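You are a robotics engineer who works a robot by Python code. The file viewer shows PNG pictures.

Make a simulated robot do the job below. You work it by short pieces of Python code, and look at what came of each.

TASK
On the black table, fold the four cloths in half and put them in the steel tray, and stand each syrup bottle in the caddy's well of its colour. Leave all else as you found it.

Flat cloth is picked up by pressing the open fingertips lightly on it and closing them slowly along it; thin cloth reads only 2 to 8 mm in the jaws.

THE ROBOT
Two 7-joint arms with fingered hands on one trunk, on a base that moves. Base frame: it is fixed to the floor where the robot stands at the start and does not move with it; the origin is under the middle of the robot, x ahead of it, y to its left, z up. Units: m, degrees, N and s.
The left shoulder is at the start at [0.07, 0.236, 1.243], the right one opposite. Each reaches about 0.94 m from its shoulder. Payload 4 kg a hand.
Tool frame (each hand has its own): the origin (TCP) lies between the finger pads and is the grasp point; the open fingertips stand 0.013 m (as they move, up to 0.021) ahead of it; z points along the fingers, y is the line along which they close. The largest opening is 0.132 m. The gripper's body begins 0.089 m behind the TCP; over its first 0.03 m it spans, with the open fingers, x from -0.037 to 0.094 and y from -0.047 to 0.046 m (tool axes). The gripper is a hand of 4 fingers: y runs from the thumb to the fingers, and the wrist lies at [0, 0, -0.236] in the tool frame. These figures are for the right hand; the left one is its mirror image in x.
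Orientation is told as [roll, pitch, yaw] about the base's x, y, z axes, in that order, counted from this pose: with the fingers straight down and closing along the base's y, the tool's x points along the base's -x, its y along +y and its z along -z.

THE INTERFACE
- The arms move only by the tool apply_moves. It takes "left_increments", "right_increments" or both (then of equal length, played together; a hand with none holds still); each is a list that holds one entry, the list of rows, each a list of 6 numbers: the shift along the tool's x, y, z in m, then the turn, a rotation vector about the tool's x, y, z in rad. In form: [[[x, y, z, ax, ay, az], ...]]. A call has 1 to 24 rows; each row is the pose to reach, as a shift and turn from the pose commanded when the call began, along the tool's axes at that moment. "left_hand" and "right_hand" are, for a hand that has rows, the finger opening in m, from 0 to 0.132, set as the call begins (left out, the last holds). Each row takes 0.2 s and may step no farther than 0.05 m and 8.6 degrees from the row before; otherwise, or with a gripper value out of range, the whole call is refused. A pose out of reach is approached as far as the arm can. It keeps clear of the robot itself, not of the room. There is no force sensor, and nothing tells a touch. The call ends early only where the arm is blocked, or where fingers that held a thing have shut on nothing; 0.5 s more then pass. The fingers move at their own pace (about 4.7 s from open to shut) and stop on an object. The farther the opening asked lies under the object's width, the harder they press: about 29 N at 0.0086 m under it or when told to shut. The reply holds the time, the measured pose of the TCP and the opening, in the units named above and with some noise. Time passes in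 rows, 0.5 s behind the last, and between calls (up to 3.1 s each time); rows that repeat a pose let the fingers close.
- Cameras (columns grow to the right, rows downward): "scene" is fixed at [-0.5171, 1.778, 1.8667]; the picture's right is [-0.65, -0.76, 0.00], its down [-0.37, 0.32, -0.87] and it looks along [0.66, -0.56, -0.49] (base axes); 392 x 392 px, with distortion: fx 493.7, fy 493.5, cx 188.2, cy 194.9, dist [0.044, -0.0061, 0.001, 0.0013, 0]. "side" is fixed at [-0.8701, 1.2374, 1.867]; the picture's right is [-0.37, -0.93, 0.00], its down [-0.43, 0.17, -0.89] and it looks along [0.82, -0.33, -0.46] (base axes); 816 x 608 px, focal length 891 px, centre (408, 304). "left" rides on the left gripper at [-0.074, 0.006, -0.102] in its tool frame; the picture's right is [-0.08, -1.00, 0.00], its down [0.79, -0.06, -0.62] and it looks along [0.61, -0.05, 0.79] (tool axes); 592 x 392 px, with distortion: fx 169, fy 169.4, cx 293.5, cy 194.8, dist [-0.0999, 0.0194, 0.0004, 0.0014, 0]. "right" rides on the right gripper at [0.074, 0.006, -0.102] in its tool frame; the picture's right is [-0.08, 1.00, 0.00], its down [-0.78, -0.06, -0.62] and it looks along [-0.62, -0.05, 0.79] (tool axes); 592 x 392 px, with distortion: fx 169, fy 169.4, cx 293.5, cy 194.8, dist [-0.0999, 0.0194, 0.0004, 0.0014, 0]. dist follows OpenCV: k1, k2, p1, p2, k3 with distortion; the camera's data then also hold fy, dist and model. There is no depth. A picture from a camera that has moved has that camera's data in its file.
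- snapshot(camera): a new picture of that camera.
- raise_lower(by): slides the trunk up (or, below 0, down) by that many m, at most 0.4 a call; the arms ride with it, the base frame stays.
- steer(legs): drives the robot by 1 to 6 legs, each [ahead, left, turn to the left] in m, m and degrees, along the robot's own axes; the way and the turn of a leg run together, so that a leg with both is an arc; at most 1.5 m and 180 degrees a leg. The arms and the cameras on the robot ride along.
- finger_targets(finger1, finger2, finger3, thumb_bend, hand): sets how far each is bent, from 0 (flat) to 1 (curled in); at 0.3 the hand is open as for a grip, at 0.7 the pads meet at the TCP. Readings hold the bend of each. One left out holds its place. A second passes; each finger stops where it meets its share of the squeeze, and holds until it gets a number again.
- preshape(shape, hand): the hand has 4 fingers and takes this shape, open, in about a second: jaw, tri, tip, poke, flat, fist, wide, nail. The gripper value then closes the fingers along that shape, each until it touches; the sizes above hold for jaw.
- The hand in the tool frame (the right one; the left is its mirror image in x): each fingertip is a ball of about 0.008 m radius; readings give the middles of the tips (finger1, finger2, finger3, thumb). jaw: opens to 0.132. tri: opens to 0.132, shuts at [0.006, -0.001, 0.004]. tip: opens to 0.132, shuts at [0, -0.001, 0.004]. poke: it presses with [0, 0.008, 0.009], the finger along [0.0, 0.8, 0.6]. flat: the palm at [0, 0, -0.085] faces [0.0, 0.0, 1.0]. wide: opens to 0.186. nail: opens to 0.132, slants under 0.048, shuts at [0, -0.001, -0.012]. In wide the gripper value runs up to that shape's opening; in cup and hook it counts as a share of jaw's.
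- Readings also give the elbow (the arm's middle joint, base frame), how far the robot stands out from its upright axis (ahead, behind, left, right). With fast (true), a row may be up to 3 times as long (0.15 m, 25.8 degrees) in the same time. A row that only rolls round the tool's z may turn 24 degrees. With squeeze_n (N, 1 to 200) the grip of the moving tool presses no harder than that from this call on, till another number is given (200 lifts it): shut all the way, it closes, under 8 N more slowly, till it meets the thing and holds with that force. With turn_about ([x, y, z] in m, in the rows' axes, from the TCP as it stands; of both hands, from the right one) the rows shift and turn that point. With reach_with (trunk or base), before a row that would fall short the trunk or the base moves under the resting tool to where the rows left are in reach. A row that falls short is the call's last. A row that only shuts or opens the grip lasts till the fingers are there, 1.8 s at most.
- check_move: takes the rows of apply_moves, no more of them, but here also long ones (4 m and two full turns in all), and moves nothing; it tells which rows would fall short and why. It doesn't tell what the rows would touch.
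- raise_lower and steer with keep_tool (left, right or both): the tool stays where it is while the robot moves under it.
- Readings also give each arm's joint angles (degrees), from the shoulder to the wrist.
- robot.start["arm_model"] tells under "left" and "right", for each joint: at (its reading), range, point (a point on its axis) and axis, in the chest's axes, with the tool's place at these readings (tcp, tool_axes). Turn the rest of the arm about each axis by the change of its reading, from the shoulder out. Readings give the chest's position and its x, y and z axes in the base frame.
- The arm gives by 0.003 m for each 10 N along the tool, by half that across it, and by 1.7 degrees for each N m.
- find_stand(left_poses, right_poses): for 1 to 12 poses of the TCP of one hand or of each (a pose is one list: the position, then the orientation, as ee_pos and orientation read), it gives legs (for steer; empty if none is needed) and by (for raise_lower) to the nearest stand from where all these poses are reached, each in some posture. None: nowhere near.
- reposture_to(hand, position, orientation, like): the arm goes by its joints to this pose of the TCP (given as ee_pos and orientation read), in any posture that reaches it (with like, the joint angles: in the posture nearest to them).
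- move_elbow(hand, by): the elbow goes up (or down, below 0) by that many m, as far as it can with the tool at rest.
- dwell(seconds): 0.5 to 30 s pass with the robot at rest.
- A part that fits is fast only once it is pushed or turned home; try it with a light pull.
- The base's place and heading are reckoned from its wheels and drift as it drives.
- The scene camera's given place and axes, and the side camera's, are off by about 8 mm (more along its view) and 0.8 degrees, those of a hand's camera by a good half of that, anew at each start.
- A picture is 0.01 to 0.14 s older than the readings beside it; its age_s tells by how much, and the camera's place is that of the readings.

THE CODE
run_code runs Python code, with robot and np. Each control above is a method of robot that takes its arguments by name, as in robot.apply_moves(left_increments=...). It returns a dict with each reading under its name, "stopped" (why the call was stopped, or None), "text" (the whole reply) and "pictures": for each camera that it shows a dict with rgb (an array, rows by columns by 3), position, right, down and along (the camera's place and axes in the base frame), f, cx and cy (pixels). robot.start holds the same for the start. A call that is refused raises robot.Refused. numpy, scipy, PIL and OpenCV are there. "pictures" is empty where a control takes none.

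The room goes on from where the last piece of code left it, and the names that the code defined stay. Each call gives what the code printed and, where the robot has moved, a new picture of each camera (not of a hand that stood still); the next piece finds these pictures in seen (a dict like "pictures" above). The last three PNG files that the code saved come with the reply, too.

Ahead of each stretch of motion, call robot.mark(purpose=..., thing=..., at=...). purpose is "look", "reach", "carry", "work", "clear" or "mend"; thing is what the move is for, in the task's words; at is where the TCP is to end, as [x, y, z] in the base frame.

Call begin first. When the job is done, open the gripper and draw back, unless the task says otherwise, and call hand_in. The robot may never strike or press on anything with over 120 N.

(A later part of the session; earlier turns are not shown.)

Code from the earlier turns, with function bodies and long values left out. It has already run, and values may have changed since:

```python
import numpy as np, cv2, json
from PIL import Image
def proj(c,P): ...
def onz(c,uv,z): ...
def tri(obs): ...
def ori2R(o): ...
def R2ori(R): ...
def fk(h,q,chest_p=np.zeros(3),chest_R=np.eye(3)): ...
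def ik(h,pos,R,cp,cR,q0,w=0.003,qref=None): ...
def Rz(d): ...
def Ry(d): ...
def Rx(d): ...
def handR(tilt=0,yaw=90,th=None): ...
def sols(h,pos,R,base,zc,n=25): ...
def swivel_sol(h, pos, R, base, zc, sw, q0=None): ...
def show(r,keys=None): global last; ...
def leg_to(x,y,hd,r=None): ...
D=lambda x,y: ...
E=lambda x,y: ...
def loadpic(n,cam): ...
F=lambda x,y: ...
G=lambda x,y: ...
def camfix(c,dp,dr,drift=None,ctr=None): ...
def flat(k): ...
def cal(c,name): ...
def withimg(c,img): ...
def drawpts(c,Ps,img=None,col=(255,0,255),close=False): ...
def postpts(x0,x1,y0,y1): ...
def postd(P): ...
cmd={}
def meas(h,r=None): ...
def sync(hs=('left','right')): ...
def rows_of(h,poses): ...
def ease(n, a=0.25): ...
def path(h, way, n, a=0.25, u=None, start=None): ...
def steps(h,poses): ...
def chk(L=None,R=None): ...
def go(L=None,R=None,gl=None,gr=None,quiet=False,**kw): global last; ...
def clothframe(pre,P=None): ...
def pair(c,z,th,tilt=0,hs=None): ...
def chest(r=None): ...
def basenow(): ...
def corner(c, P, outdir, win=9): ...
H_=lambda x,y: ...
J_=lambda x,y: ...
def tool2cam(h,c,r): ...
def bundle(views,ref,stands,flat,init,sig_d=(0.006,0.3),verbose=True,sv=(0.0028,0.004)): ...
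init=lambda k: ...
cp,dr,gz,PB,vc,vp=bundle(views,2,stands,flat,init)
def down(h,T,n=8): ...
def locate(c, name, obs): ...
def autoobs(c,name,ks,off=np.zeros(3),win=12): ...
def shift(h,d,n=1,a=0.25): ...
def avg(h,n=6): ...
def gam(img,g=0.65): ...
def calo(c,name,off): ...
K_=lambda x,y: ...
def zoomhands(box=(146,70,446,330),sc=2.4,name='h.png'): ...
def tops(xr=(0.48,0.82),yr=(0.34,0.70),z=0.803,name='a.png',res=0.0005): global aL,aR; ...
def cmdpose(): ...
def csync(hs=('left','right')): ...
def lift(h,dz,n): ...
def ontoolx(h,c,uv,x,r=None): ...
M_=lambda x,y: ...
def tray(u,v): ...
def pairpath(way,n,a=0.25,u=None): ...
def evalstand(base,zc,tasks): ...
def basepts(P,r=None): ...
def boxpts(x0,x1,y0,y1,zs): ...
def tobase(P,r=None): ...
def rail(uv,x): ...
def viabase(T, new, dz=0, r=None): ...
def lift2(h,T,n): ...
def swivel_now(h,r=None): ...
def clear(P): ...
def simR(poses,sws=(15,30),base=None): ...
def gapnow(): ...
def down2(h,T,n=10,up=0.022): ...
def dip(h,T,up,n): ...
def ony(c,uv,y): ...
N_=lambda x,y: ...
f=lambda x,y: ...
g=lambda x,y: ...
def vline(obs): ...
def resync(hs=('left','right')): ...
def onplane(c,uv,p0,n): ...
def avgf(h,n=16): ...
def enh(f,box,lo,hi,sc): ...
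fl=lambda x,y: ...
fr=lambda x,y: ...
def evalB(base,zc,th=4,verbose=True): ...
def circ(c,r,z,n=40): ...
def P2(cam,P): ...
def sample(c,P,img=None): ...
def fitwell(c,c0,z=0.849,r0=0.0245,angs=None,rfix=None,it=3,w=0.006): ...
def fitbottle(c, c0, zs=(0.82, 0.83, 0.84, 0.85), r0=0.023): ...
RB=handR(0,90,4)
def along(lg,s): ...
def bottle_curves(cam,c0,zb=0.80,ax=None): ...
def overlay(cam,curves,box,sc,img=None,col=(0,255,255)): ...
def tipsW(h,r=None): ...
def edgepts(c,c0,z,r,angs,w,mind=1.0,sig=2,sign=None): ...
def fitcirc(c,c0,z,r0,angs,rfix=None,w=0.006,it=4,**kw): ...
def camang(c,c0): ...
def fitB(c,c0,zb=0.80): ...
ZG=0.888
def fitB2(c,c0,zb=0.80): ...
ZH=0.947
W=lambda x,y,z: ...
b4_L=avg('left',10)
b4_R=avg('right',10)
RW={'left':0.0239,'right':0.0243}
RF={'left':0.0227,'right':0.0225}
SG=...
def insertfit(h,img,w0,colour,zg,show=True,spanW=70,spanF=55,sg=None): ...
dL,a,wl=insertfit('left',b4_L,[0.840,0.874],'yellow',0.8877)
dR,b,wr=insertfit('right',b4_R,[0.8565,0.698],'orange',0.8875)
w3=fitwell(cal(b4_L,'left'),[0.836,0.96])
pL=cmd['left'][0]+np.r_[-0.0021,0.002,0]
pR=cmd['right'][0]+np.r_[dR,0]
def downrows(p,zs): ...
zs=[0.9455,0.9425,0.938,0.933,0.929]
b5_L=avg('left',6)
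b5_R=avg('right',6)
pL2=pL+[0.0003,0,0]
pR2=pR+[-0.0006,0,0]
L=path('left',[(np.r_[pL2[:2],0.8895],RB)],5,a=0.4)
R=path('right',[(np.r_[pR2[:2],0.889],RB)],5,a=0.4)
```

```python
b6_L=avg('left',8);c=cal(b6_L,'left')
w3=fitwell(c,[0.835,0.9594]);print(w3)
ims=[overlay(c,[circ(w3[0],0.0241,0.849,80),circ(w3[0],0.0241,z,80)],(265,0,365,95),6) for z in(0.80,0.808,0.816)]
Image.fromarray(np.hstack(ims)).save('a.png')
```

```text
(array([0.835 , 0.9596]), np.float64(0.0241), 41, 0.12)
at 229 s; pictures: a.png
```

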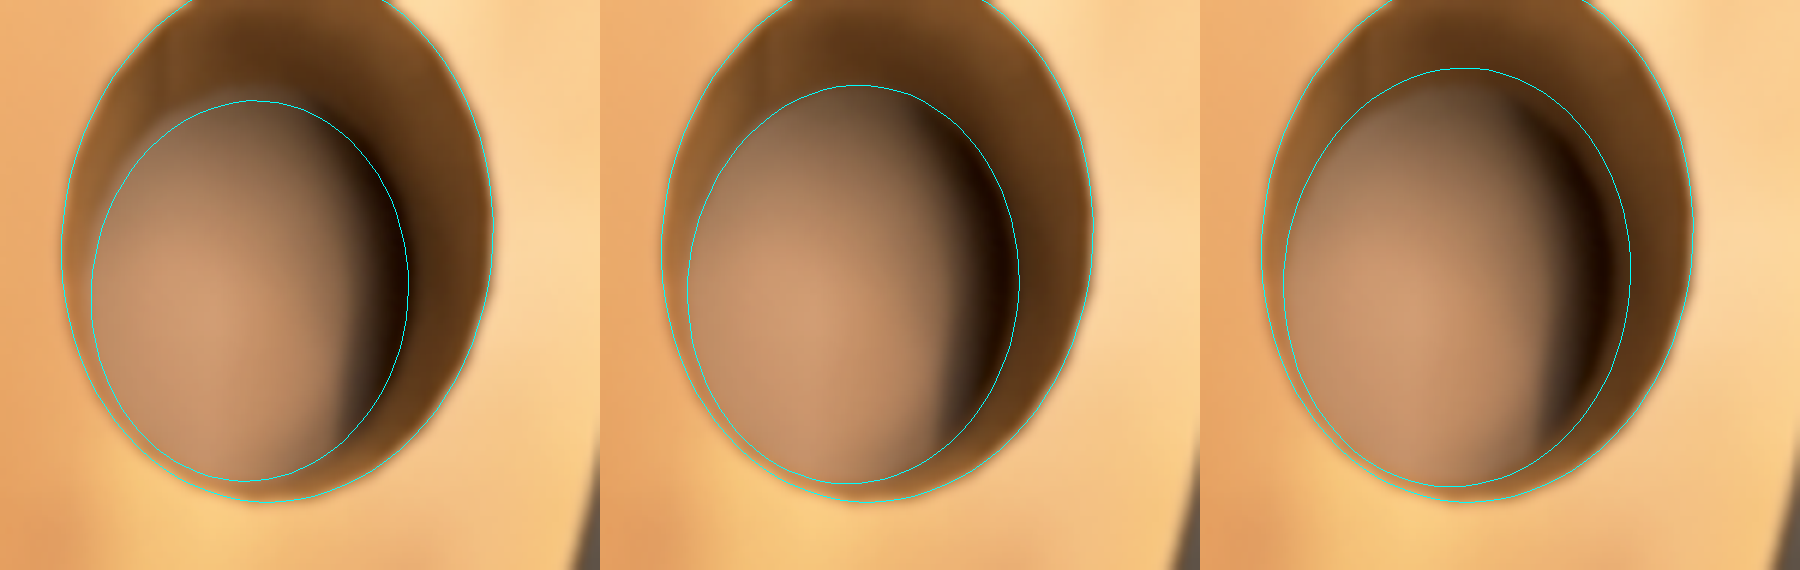

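```python
robot.mark(purpose='clear',thing='yellow and orange syrup bottles',at=[0.839,0.875,0.975])
def release_to(h,T,n,zrel=0.895,ztop=0.978):
    p=cmd[h][0];s=(np.r_[p[:2],zrel],RB);T=np.array(T)
    d=T[:2]-p[:2];D=np.linalg.norm(d);d/=D
    way=[W(*p[:2],0.955),W(*(p[:2]+d*0.025),ztop),W(*(T[:2]-d*0.03),ztop+0.003),W(*T)]
    return [s]*3+path(h,way,n,a=0.3,start=s)
L=release_to('left',[0.9245,1.1435,0.972],15);R=release_to('right',[0.9815,0.8974,0.972],15)
chk(L,R)
print(np.array([np.r_[l[0],r_[0]] for l,r_ in zip(L,R)]).round(3))
```

```text
left 18 (np.float64(0.0324), np.float64(0.0))
right 18 (np.float64(0.0281), np.float64(0.0))
every row is in reach
left fingertips at the last pose, as now bent (base frame): [[0.906, 1.165, 0.967], [0.897, 1.141, 0.967], [0.911, 1.119, 0.967], [0.954, 1.145, 0.969]]
right fingertips at the last pose, as now bent (base frame): [[0.965, 0.873, 0.967], [0.954, 0.895, 0.967], [0.965, 0.919, 0.967], [1.011, 0.899, 0.969]]
[[0.839 0.875 0.895 0.855 0.699 0.895]
 [0.839 0.875 0.895 0.855 0.699 0.895]
 [0.839 0.875 0.895 0.855 0.699 0.895]
 [0.839 0.875 0.903 0.855 0.699 0.902]
 [0.839 0.875 0.919 0.855 0.699 0.916]
 [0.839 0.875 0.939 0.855 0.699 0.934]
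 [0.84  0.878 0.963 0.855 0.699 0.955]
 [0.848 0.903 0.978 0.864 0.715 0.976]
 [0.856 0.929 0.979 0.877 0.734 0.979]
 [0.865 0.957 0.98  0.89  0.755 0.98 ]
 [0.875 0.987 0.98  0.905 0.778 0.98 ]
 [0.884 1.017 0.981 0.92  0.801 0.981]
 [0.894 1.048 0.981 0.935 0.825 0.981]
 [0.904 1.079 0.981 0.95  0.848 0.981]
 [0.912 1.105 0.981 0.963 0.868 0.981]
 [0.918 1.125 0.979 0.972 0.883 0.979]
 [0.922 1.137 0.975 0.978 0.893 0.974]
 [0.924 1.144 0.972 0.982 0.897 0.972]]
at 229 s; pictures: scene, side
```

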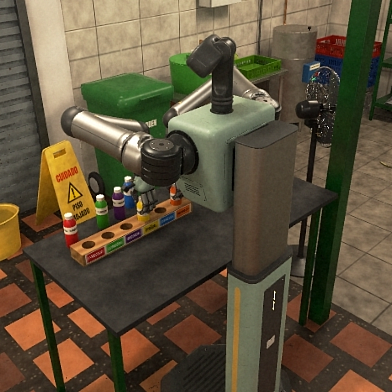

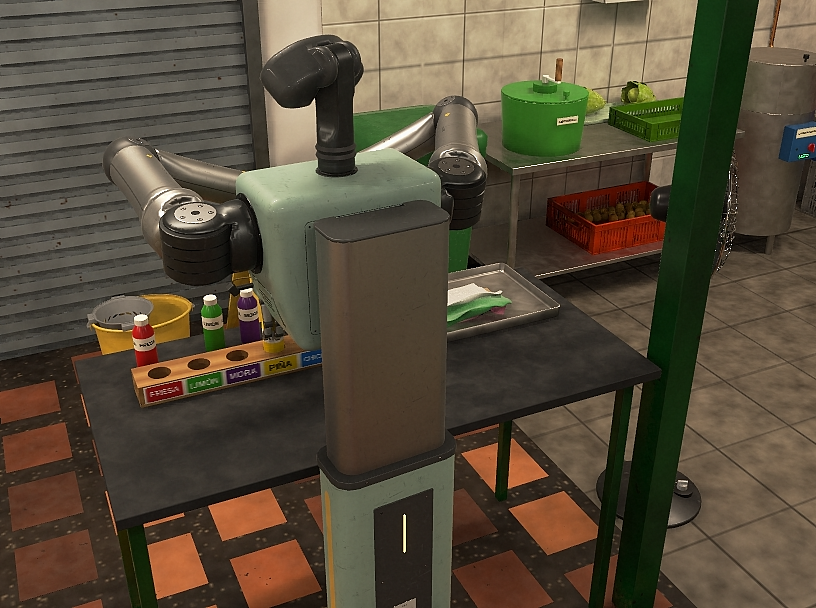

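```python
r=go(L[:7],R[:7],0.072,0.072,quiet=True)
robot.mark(purpose='reach',thing='red and purple syrup bottles',at=[0.9245,1.1435,0.972])
r=go(L[7:],R[7:])
b7_L=avg('left',8);b7_R=avg('right',8);cL=cal(b7_L,'left');cR=cal(b7_R,'right')
fa=fitB(cL,np.array([0.9245,1.1435]));fb=fitB(cR,np.array([0.9815,0.8974]));print(fa,'\n',fb)
a=overlay(cL,bottle_curves(cL,fa[0][0]),(200,85,400,255),4);b=overlay(cR,bottle_curves(cR,fb[0][0]),(200,70,400,240),4)
Image.fromarray(np.hstack([a,b])).save('a.png')
```

```text
left pos [0.9236 1.1432 0.9715] err mm [-0.9 -0.3 -0.5] ang [ 0.1  0.  -0.2] w 0.0722 
    q [110.9, 38.9, -122.9, 97.8, -68.7, 13.0, -36.5] elb [0.695, 1.293, 1.3791] 
    bend [0.48, 0.48, 0.48, 0.48] tips [[-0.0238, 0.0444, 0.0049], [0.0002, 0.0444, 0.005], [0.0231, 0.0439, 0.0051], [0.0, -0.0457, 0.0033]]
right pos [0.9816 0.8969 0.9723] err mm [ 0.1 -0.5  0.3] ang [ 0.  -0.3 -0.1] w 0.072 
    q [104.4, 2.4, -115.3, 75.0, -69.4, 19.7, -13.7] elb [0.8421, 0.6519, 1.366] 
    bend [0.49, 0.48, 0.48, 0.48] tips [[0.0233, 0.0425, 0.0048], [0.0003, 0.0435, 0.0054], [-0.0231, 0.043, 0.0062], [-0.0004, -0.0458, 0.004]]
chest [0.4121, 0.8226, 1.2923] clock 234.0
((array([0.9242, 1.1439]), 0.0143, 24, 0.04), (array([0.9236, 1.1431]), 0.0225, 21, 0.19)) 
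 ((array([0.9846, 0.8962]), 0.0145, 24, 0.11), (array([0.9857, 0.8955]), 0.0225, 13, 0.08))
at 234 s; pictures: scene, right, left, side, a.png
```

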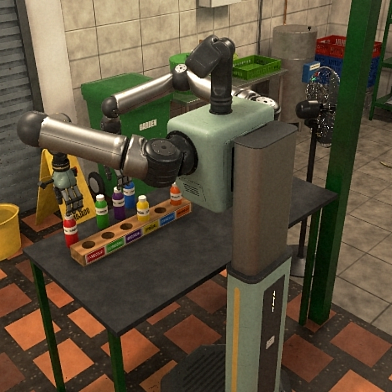

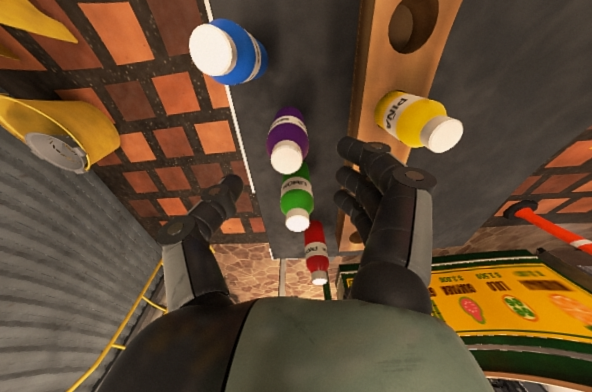

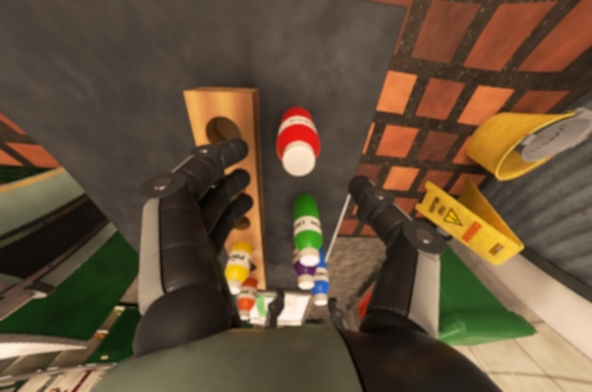

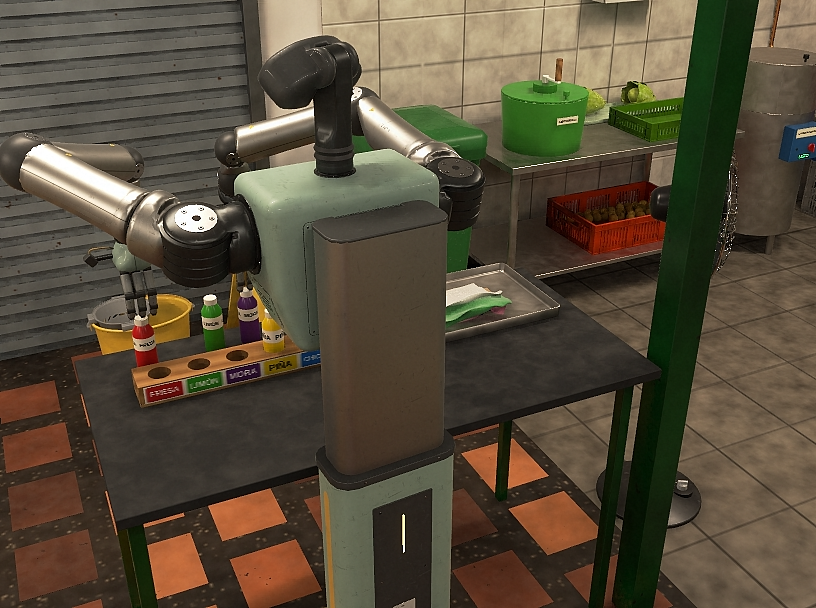

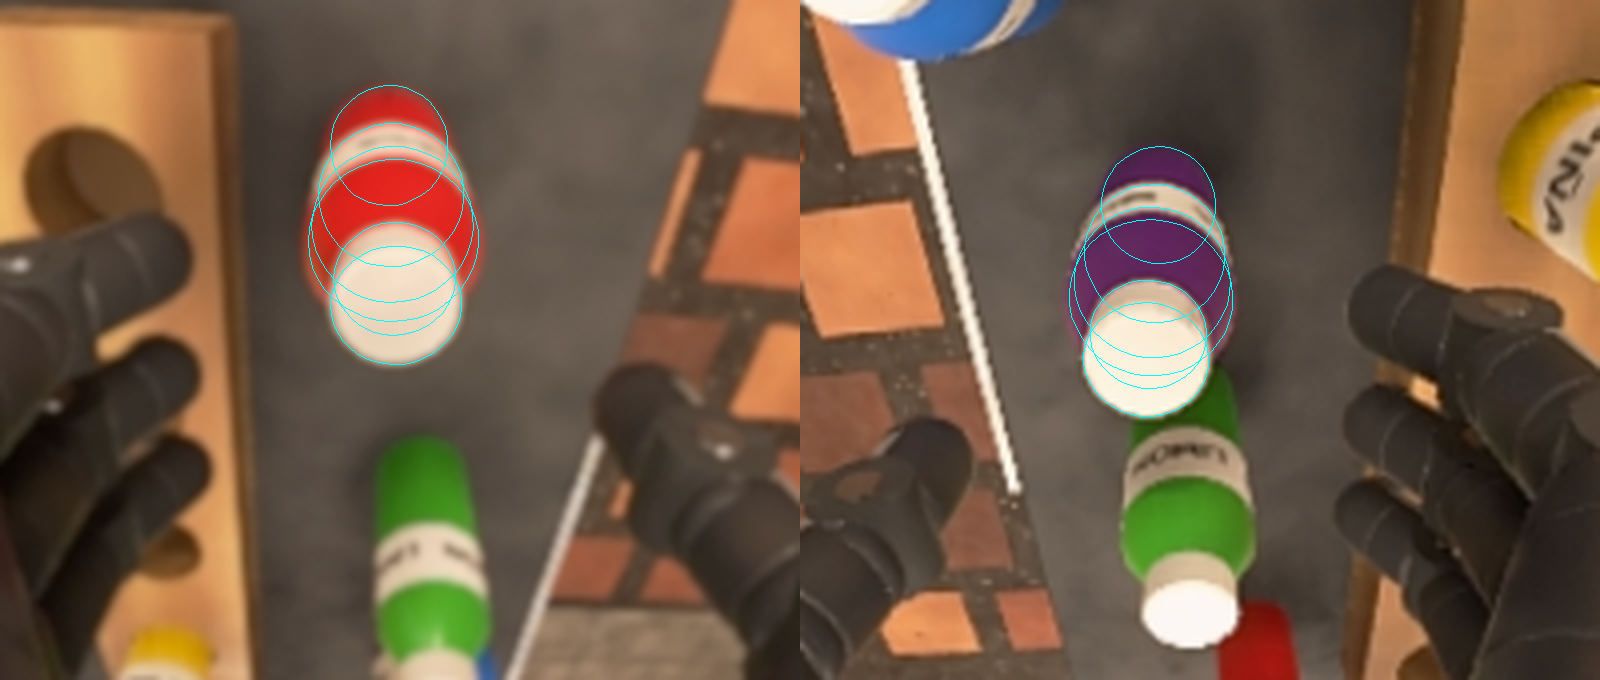

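```python
w1=fitcirc(cL,[0.824,1.128],0.849,0.0239,np.arange(20,200,6),rfix=0.0239,sign=(0.75,0.55,0.35));print('w1',w1)
w5=fitwell(cR,[0.853,0.785]);print('w5',w5)
step=0.085*np.array([np.sin(np.radians(3.7)),-np.cos(np.radians(3.7))])
print('w3 from w5',w5[0]-2*step)
def grasp(pl,pr):
    TL=(np.r_[pl,ZG],RB);TR=(np.r_[pr,ZG],RB)
    L=path('left',[(TL[0]+[0,0,0.06],RB),TL],7);R=path('right',[(TR[0]+[0,0,0.06],RB),TR],7)
    go(L,R,0.064,0.064,quiet=True)
    return go([cmd['left']]*3,[cmd['right']]*3,0.0,0.0,squeeze_n=12)
robot.mark(purpose='reach',thing='red and purple syrup bottles',at=[0.924,1.1436,ZG])
r=grasp([0.9245,1.1438],[0.9853,0.8965])
zg={h:meas(h)[0][2] for h in('left','right')}
zoomhands()
```

```text
w1 (array([0.8259, 1.1273]), 0.0239, 30, 0.07)
w5 (array([0.8554, 0.7832]), np.float64(0.0244), 37, 0.11)
w3 from w5 [0.8444 0.9528]
left pos [0.9247 1.1439 0.8875] err mm [ 0.2  0.1 -0.5] ang [ 0.2 -0.1 -0.1] w 0.0344 
    q [101.8, 36.8, -125.7, 93.5, -61.0, 7.3, -37.5] elb [0.7131, 1.2849, 1.335] 
    bend [0.64, 0.57, 0.64, 0.58] tips [[-0.0231, 0.0182, 0.005], [-0.0001, 0.0282, 0.0047], [0.0223, 0.0176, 0.0053], [-0.0005, -0.0296, 0.0031]]
right pos [0.9853 0.8961 0.888 ] err mm [ 0.  -0.4  0. ] ang [0.1 0.2 0. ] w 0.034 
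    q [95.7, 0.3, -119.3, 69.1, -64.0, 15.4, -16.0] elb [0.8469, 0.6641, 1.3119] 
    bend [0.63, 0.57, 0.66, 0.58] tips [[0.0228, 0.0198, 0.0045], [-0.0001, 0.0286, 0.0054], [-0.0234, 0.0152, 0.005], [0.0003, -0.03, 0.0032]]
chest [0.4124, 0.823, 1.2926] clock 238.9
at 239 s; pictures: scene, right, left, side, h.png
```

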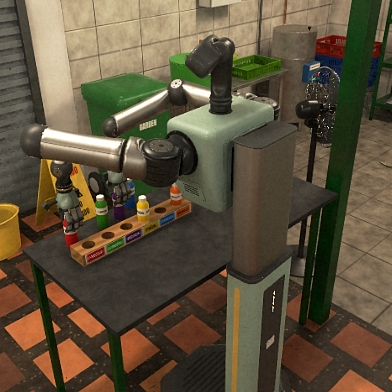

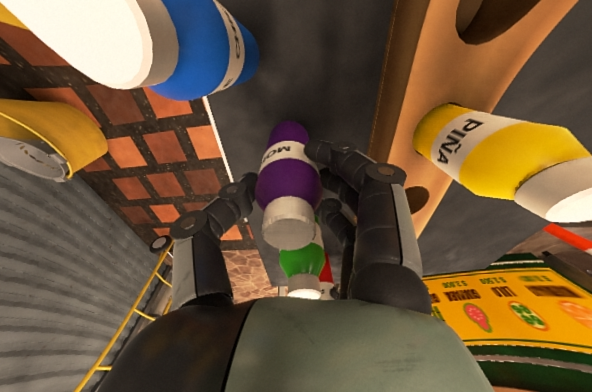

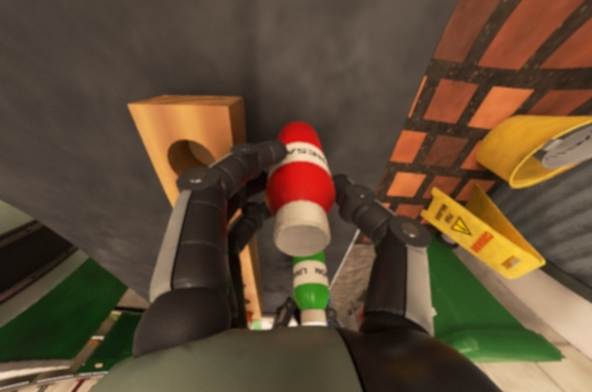

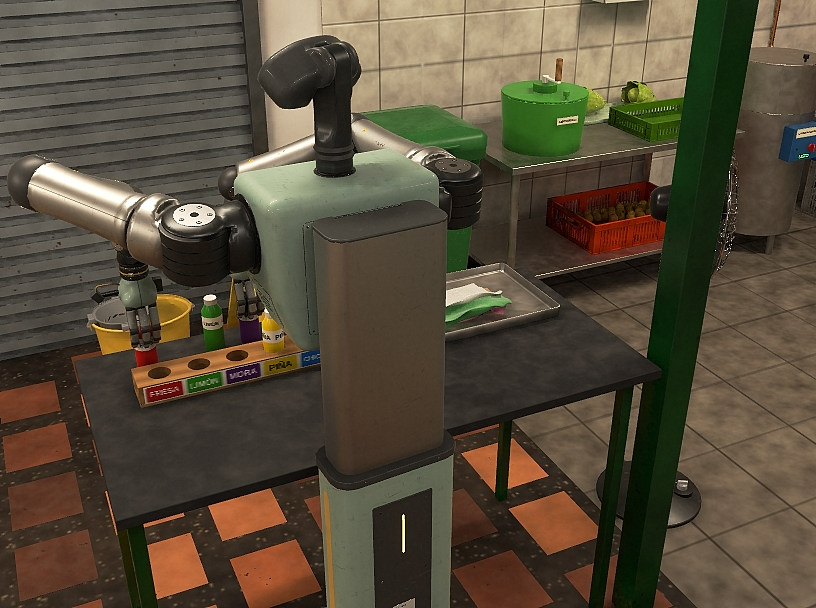

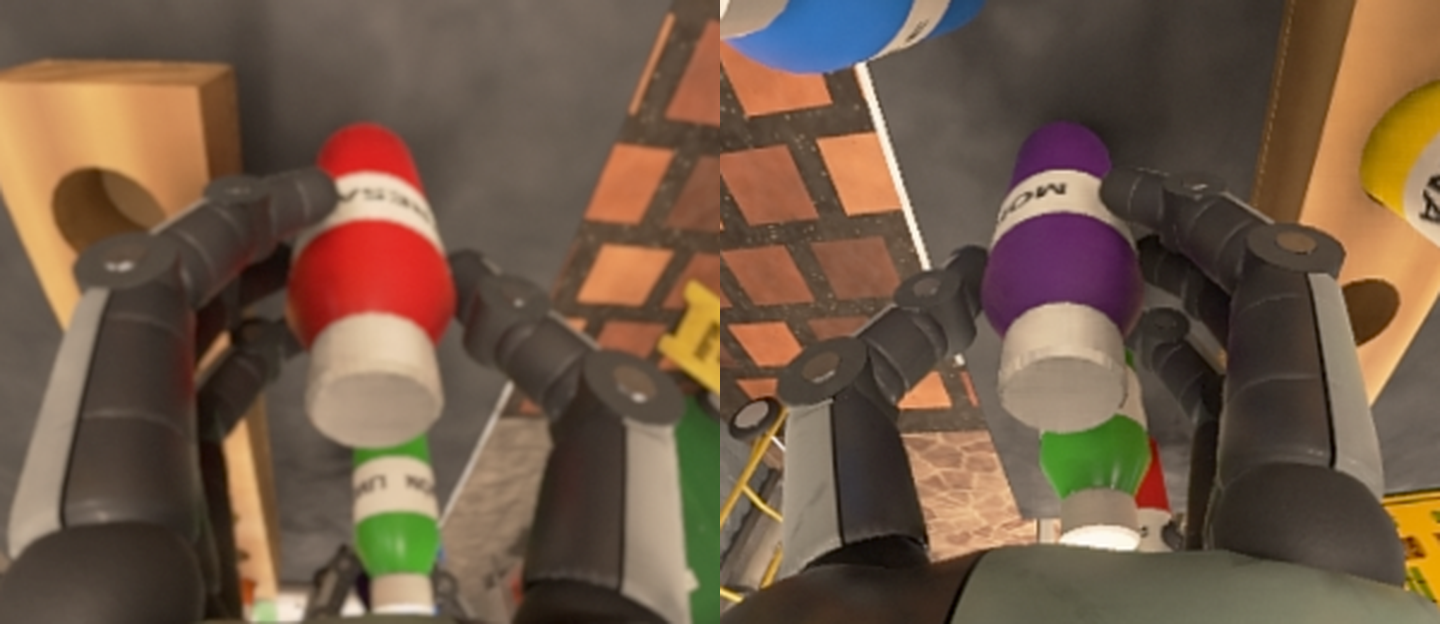

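```python
robot.mark(purpose='carry',thing='red and purple syrup bottles',at=[0.825,1.127,ZH])
L=path('left',[W(0.9245,1.1438,0.935),W(0.895,1.139,0.96),W(0.85,1.131,0.957),W(0.825,1.127,ZH)],12,a=0.3)
R=path('right',[W(0.985,0.8965,0.935),W(0.95,0.909,0.961),W(0.875,0.943,0.959),W(0.8432,0.953,ZH)],12,a=0.3)
r=go(L,R)
b8_L=avg('left',10);b8_R=avg('right',10)
dL,a,wl=insertfit('left',b8_L,[0.8255,1.127],'red',zg['left'])
dR,b,wr=insertfit('right',b8_R,[0.844,0.953],'purple',zg['right'])
Image.fromarray(np.hstack([a,b])).save('a.png')
```

```text
left pos [0.8246 1.1275 0.9469] err mm [-0.4  0.5 -0.1] ang [-0.   0.2  0. ] w 0.034 
    q [111.2, 47.8, -123.7, 119.5, -68.0, 3.8, -24.9] elb [0.6569, 1.331, 1.3671] 
    bend [0.64, 0.57, 0.64, 0.58] tips [[-0.0231, 0.0182, 0.005], [-0.0001, 0.0282, 0.0047], [0.0229, 0.0172, 0.0048], [-0.0005, -0.0296, 0.0031]]
right pos [0.843  0.9532 0.9474] err mm [-0.2  0.2  0.4] ang [ 0.2  0.4 -0.1] w 0.0334 
    q [101.2, -1.8, -108.3, 93.8, -70.4, 10.0, 8.8] elb [0.8391, 0.678, 1.3491] 
    bend [0.63, 0.57, 0.66, 0.58] tips [[0.0228, 0.0198, 0.0045], [-0.0001, 0.0286, 0.0054], [-0.0235, 0.0137, 0.0047], [0.0005, -0.0294, 0.0026]]
chest [0.4117, 0.8234, 1.2914] clock 241.8
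left red tcp [0.8246 1.1275 0.9469] 
  foot (array([0.8244, 1.1266]), 0.0227, 28, 0.1) 
  cap (array([0.8225, 1.1303]), 0.0162, 22, 0.36) 
  well (array([0.8237, 1.126 ]), 0.0239, 36, 0.16) 
  move mm [-0.7 -0.6]
right purple tcp [0.843  0.9532 0.9474] 
  foot (array([0.8438, 0.9521]), 0.0225, 22, 0.05) 
  cap (array([0.8421, 0.9535]), 0.0143, 19, 0.16) 
  well (array([0.8449, 0.9549]), 0.0243, 36, 0.18) 
  move mm [1.1 2.8]
at 242 s; pictures: scene, right, left, side, a.png
```

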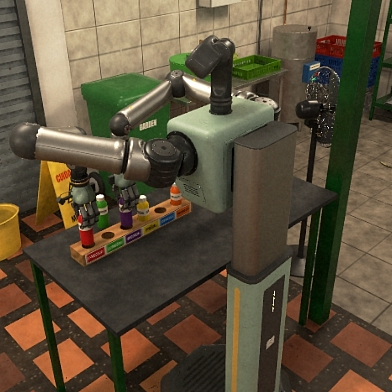

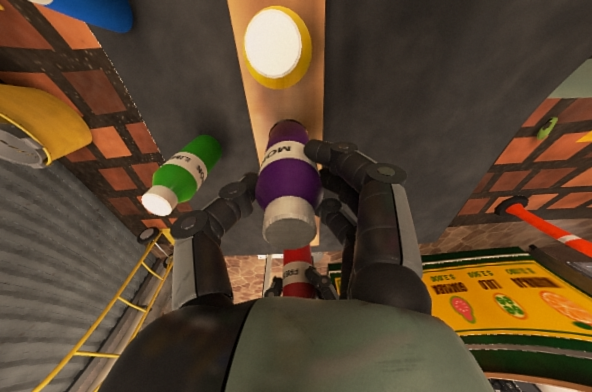

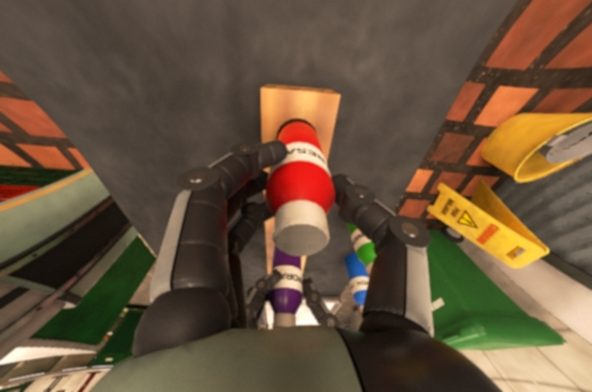

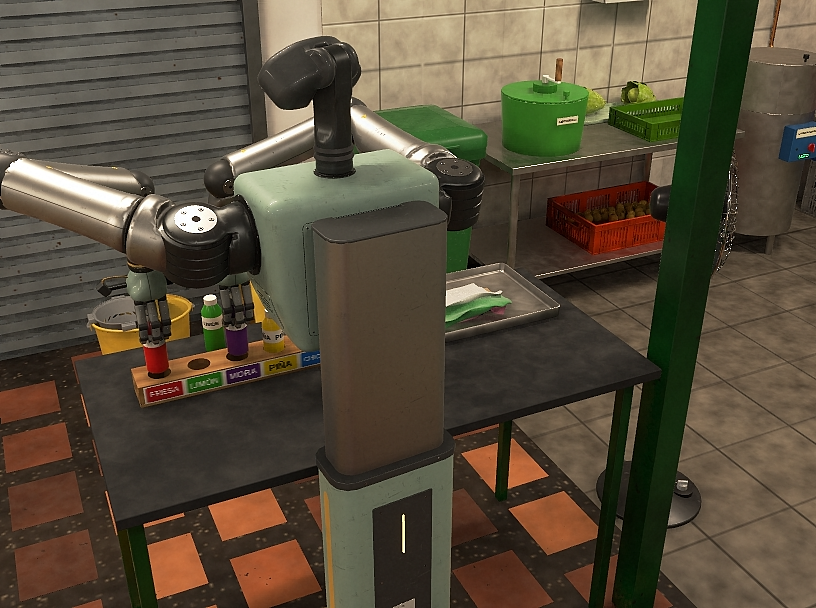

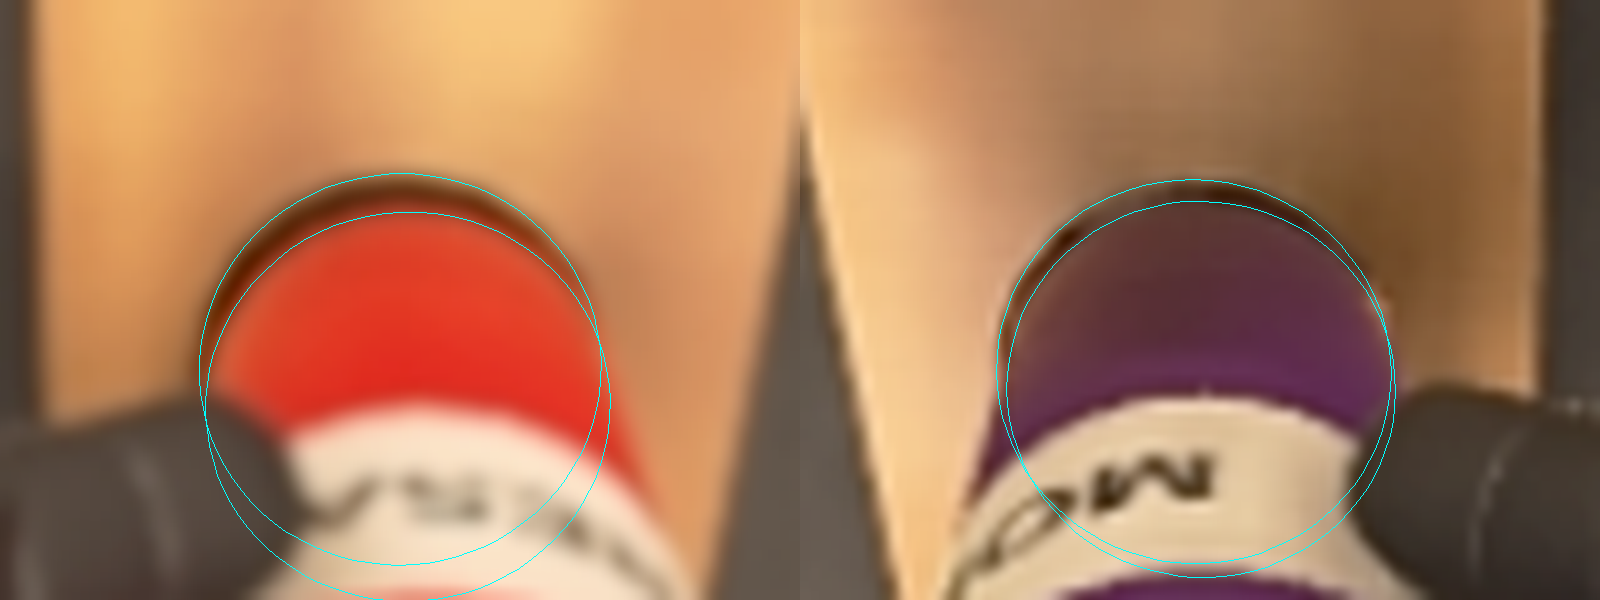

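```python
robot.mark(purpose='carry',thing='red and purple syrup bottles',at=[0.8243,1.126,0.8955])
pL=cmd['left'][0]+np.r_[-0.0007,-0.0011,0];pR=cmd['right'][0]+np.r_[0.001,0.003,0]
zs=[0.9455,0.9425,0.938,0.932,0.924,0.914,0.904,0.898,0.8955]
r=go(downrows(pL,zs),downrows(pR,zs))
zoomhands(box=(226,90,366,260),sc=5)
```

```text
left pos [0.8242 1.1256 0.8959] err mm [-0.1 -0.3  0.4] ang [-0.   0.1  0. ] w 0.034 
    q [104.4, 46.3, -125.2, 116.3, -63.7, -1.8, -26.5] elb [0.6709, 1.3259, 1.338] 
    bend [0.64, 0.57, 0.64, 0.58] tips [[-0.0231, 0.0182, 0.005], [-0.0001, 0.0282, 0.0047], [0.0229, 0.0172, 0.0048], [-0.0005, -0.0296, 0.0031]]
right pos [0.8441 0.9559 0.8959] err mm [-0.1 -0.1  0.4] ang [ 0.   0.  -0.1] w 0.0333 
    q [96.0, -3.8, -112.2, 90.2, -67.3, 5.7, 7.2] elb [0.8401, 0.69, 1.3162] 
    bend [0.63, 0.57, 0.66, 0.58] tips [[0.0228, 0.0198, 0.0045], [-0.0001, 0.0286, 0.0054], [-0.0228, 0.015, 0.0052], [0.0005, -0.0294, 0.0026]]
chest [0.4117, 0.8232, 1.2914] clock 244.0
at 244 s; pictures: scene, right, left, side, h.png
```

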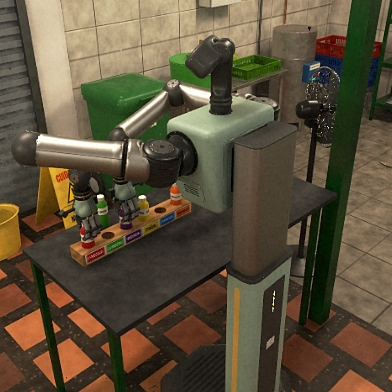

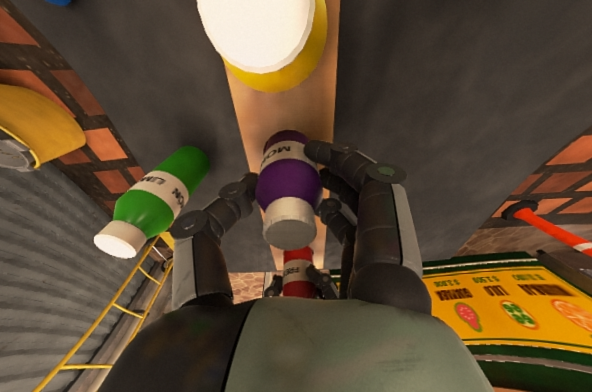

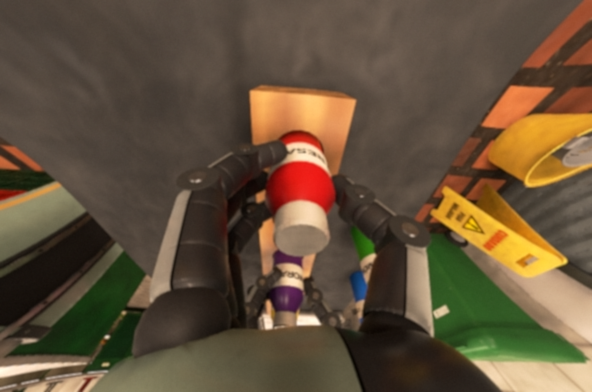

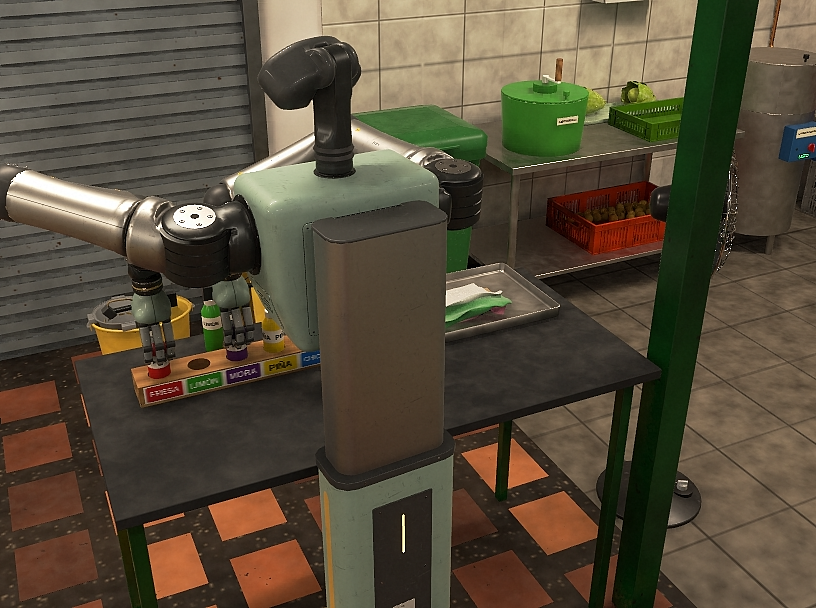

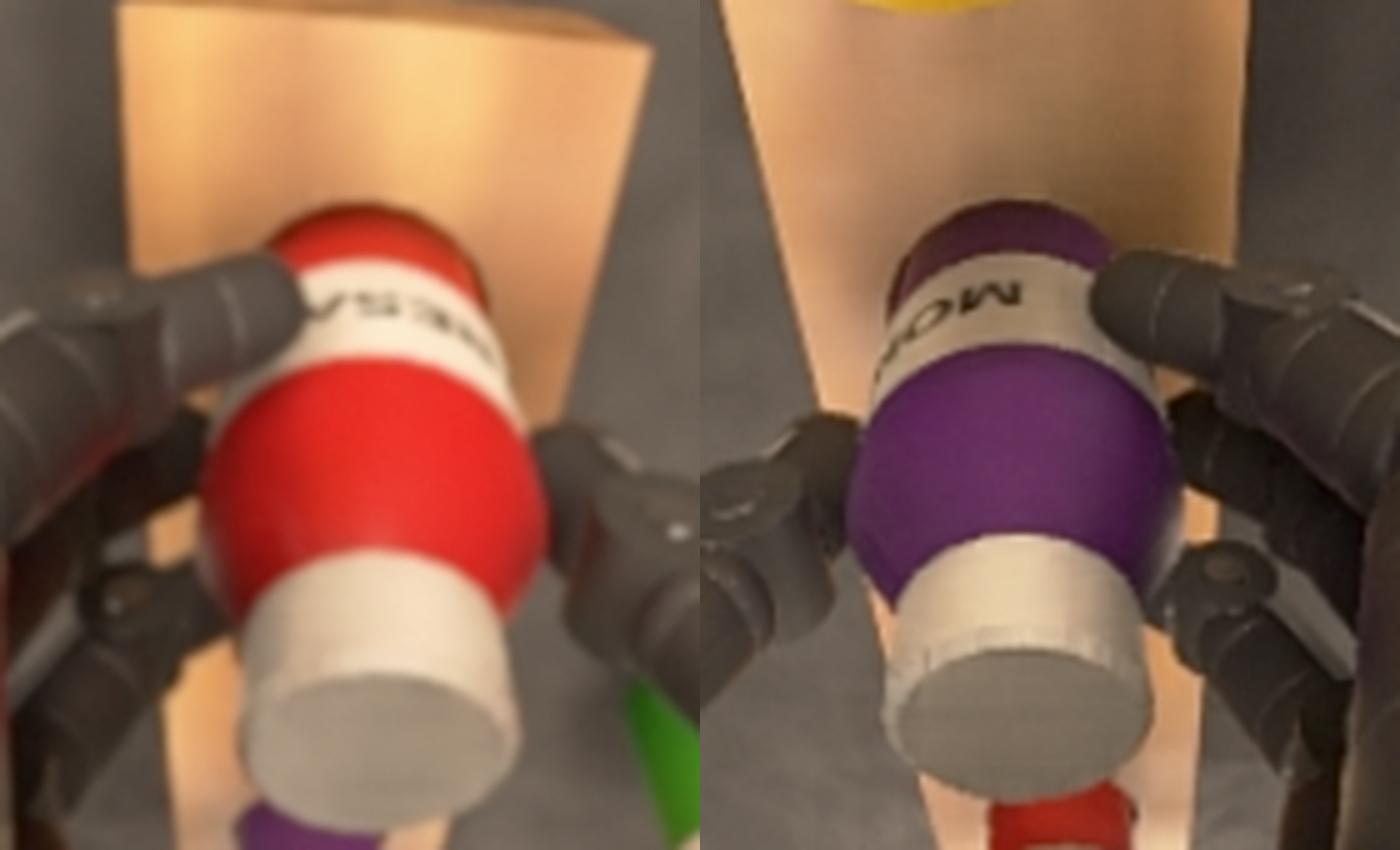

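```python
robot.mark(purpose='clear',thing='red and purple syrup bottles',at=[0.824,1.126,0.96])
L=release_to('left',[0.9675,0.986,0.972],13,zrel=0.8958);R=release_to('right',[1.0325,0.813,0.972],13,zrel=0.8958)
print(steps('left',L),steps('right',R),min(np.linalg.norm(l[0]-r_[0]) for l,r_ in zip(L,R)))
r=go(L[:7],R[:7],0.072,0.072,quiet=True)
robot.mark(purpose='reach',thing='green and blue syrup bottles',at=[0.9675,0.986,0.972])
r=go(L[7:],R[7:])
b9_L=avg('left',8);b9_R=avg('right',8);cL=cal(b9_L,'left');cR=cal(b9_R,'right')
fa=fitB(cL,np.array([0.9675,0.986]));fb=fitB(cR,np.array([1.0325,0.813]));print(fa,'\n',fb)
a=overlay(cL,bottle_curves(cL,fa[0][0]),(200,85,400,255),4);b=overlay(cR,bottle_curves(cR,fb[0][0]),(200,70,400,240),4)
Image.fromarray(np.hstack([a,b])).save('a.png')
```

```text
(np.float64(0.0286), np.float64(0.0)) (np.float64(0.0325), np.float64(0.0)) 0.17106145094672845
left pos [0.9674 0.9857 0.9718] err mm [-0.1 -0.3 -0.2] ang [ 0.1 -0.2 -0.1] w 0.0726 
    q [106.5, 16.7, -117.4, 86.6, -68.3, 16.6, -23.8] elb [0.766, 1.1771, 1.375] 
    bend [0.48, 0.48, 0.48, 0.48] tips [[-0.0227, 0.0437, 0.0049], [-0.0001, 0.0439, 0.0044], [0.0226, 0.0444, 0.0044], [0.0001, -0.0462, 0.0043]]
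right pos [1.0324 0.8121 0.972 ] err mm [-0.1 -0.9  0. ] ang [ 0.2  0.  -0.1] w 0.0726 
    q [105.8, 10.6, -120.7, 73.5, -67.1, 22.4, -23.5] elb [0.845, 0.6011, 1.371] 
    bend [0.49, 0.48, 0.49, 0.48] tips [[0.0225, 0.0424, 0.0047], [-0.0003, 0.0436, 0.0051], [-0.0223, 0.0433, 0.0069], [-0.0004, -0.0457, 0.0041]]
chest [0.4127, 0.8217, 1.2922] clock 249.9
((array([0.9665, 0.9877]), 0.0144, 24, 0.1), (array([0.9662, 0.9872]), 0.0225, 21, 0.08)) 
 ((array([1.0321, 0.8119]), 0.0148, 24, 0.1), (array([1.033 , 0.8116]), 0.0225, 21, 0.1))
at 250 s; pictures: scene, right, left, side, a.png
```

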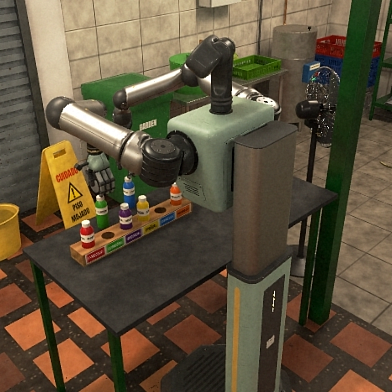

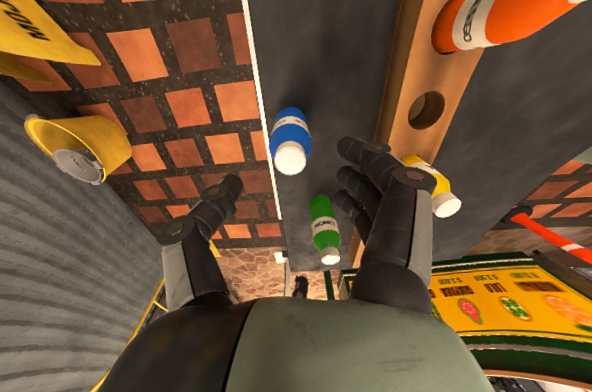

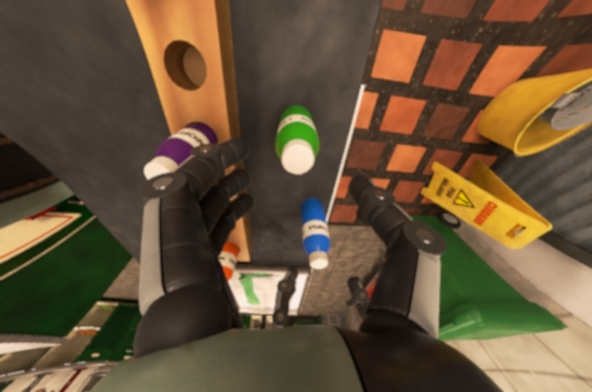

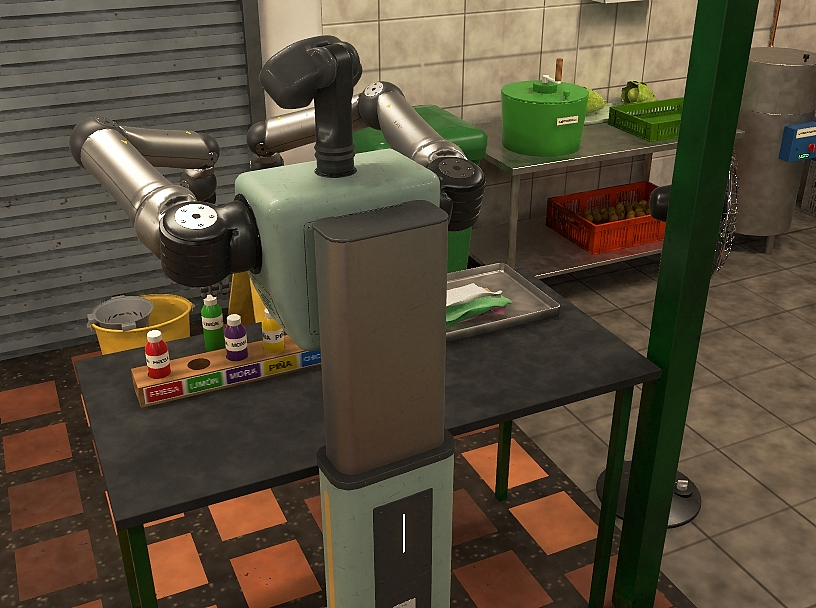

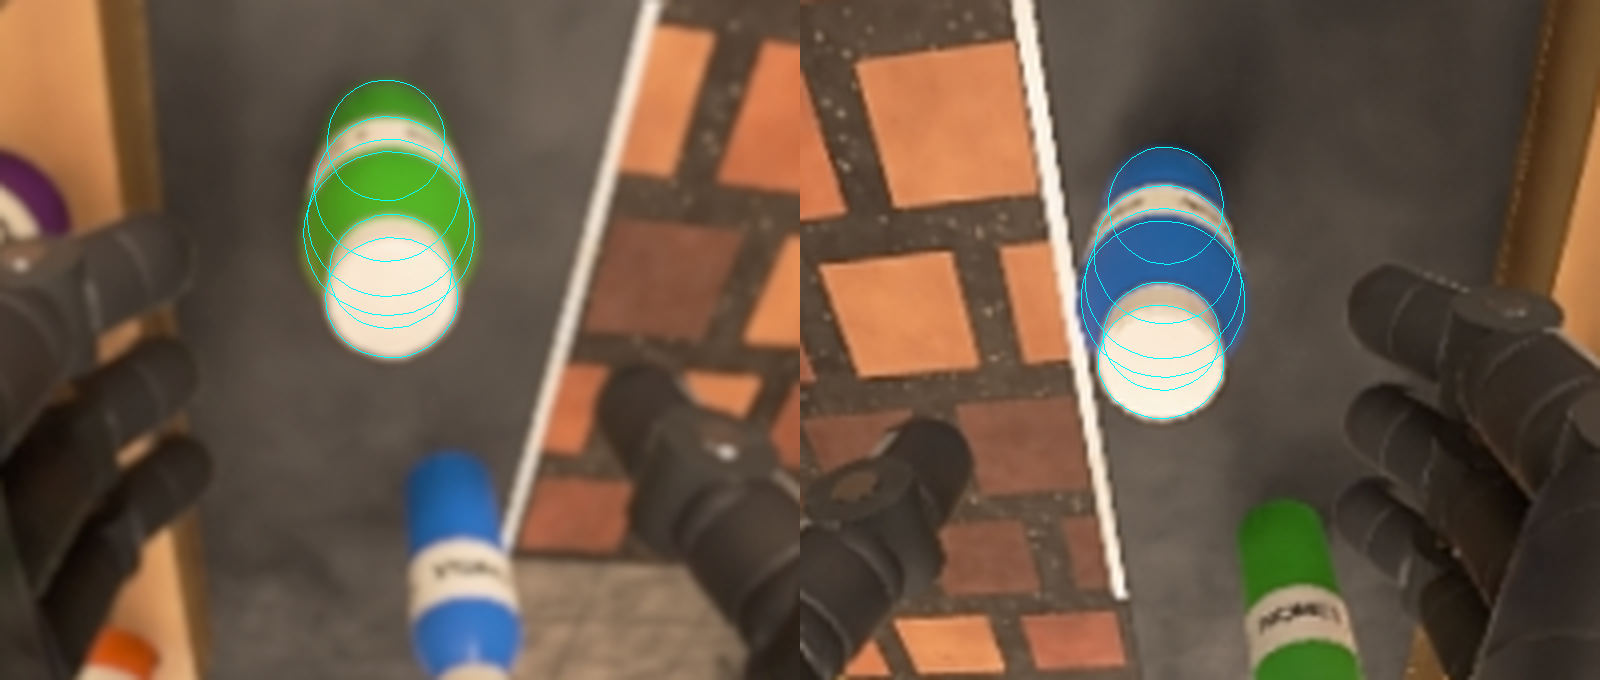

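```python
robot.mark(purpose='reach',thing='green and blue syrup bottles',at=[0.9668,0.9877,ZG])
r=grasp([0.9668,0.9877],[1.0326,0.8125])
zg={h:meas(h)[0][2] for h in('left','right')}
ok=all(0.028<r[h+'_grip_width']<0.042 for h in('left','right')) and not r.get('stopped')
if ok:
    robot.mark(purpose='carry',thing='green and blue syrup bottles',at=[0.829,1.043,ZH])
    L=path('left',[W(0.9665,0.988,0.935),W(0.935,1.01,0.961),W(0.868,1.04,0.959),W(0.829,1.0428,ZH)],13,a=0.3)
    R=path('right',[W(1.032,0.8125,0.93),W(0.99,0.805,0.96),W(0.895,0.789,0.959),W(0.8515,0.7855,ZH)],13,a=0.3)
    r=go(L,R)
    b10_L=avg('left',10);b10_R=avg('right',10)
    dL,a,wl=insertfit('left',b10_L,[0.8293,1.0428],'green',zg['left'],sg=(0.0,-1,0.0))
    dR,b,wr=insertfit('right',b10_R,[0.8523,0.7853],'blue',zg['right'],sg=(0,-0.3,-1))
    Image.fromarray(np.hstack([a,b])).save('a.png')
```

```text
left pos [0.9665 0.988  0.8875] err mm [-0.3  0.3 -0.5] ang [ 0.1 -0.2 -0.1] w 0.0338 
    q [97.9, 15.2, -120.4, 82.6, -62.7, 10.6, -25.3] elb [0.778, 1.1699, 1.324] 
    bend [0.66, 0.58, 0.64, 0.57] tips [[-0.0227, 0.0152, 0.0045], [0.0003, 0.0278, 0.0044], [0.0228, 0.0177, 0.0051], [-0.0002, -0.0302, 0.0035]]
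right pos [1.0327 0.8129 0.8878] err mm [ 0.1  0.4 -0.2] ang [ 0.  -0.1  0. ] w 0.0333 
    q [97.8, 8.3, -124.8, 69.3, -60.4, 18.4, -23.3] elb [0.8521, 0.614, 1.322] 
    bend [0.63, 0.58, 0.67, 0.58] tips [[0.0226, 0.0194, 0.0054], [-0.0003, 0.0283, 0.0048], [-0.0234, 0.0133, 0.0052], [0.0003, -0.0293, 0.0027]]
chest [0.413, 0.8219, 1.2924] clock 254.5
left pos [0.8283 1.0433 0.9466] err mm [-0.7  0.5 -0.4] ang [-0.1  0.2  0.1] w 0.0336 
    q [108.0, 35.8, -119.1, 119.6, -67.0, 3.8, -12.1] elb [0.71, 1.278, 1.37] 
    bend [0.65, 0.58, 0.64, 0.57] tips [[-0.0227, 0.0152, 0.0045], [0.0003, 0.0278, 0.0044], [0.0228, 0.0177, 0.0051], [-0.0002, -0.0302, 0.0035]]
right pos [0.8511 0.7856 0.9474] err mm [-0.4  0.1  0.4] ang [ 0.2  0.2 -0.2] w 0.0329 
    q [106.2, 23.7, -115.5, 117.2, -66.5, 4.9, 4.3] elb [0.837, 0.5219, 1.3721] 
    bend [0.63, 0.58, 0.67, 0.58] tips [[0.0226, 0.0194, 0.0054], [-0.0003, 0.0283, 0.0048], [-0.0234, 0.0133, 0.0052], [0.0001, -0.0299, 0.003]]
chest [0.4119, 0.822, 1.2924] clock 257.5
left green tcp [0.8283 1.0433 0.9466] 
  foot (array([0.8292, 1.0422]), 0.0227, 28, 0.11) 
  cap (array([0.8296, 1.0419]), 0.0129, 22, 0.31) 
  well (array([0.8284, 1.0423]), 0.0239, 36, 0.08) 
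  move mm [-0.7  0.1]
right blue tcp [0.8511 0.7856 0.9474] 
  foot (array([0.8522, 0.7827]), 0.0225, 28, 0.18) 
  cap (array([0.8512, 0.7866]), 0.0136, 22, 0.27) 
  well (array([0.8519, 0.7851]), 0.0243, 36, 0.21) 
  move mm [-0.3  2.4]
at 258 s; pictures: scene, right, left, side, a.png
```

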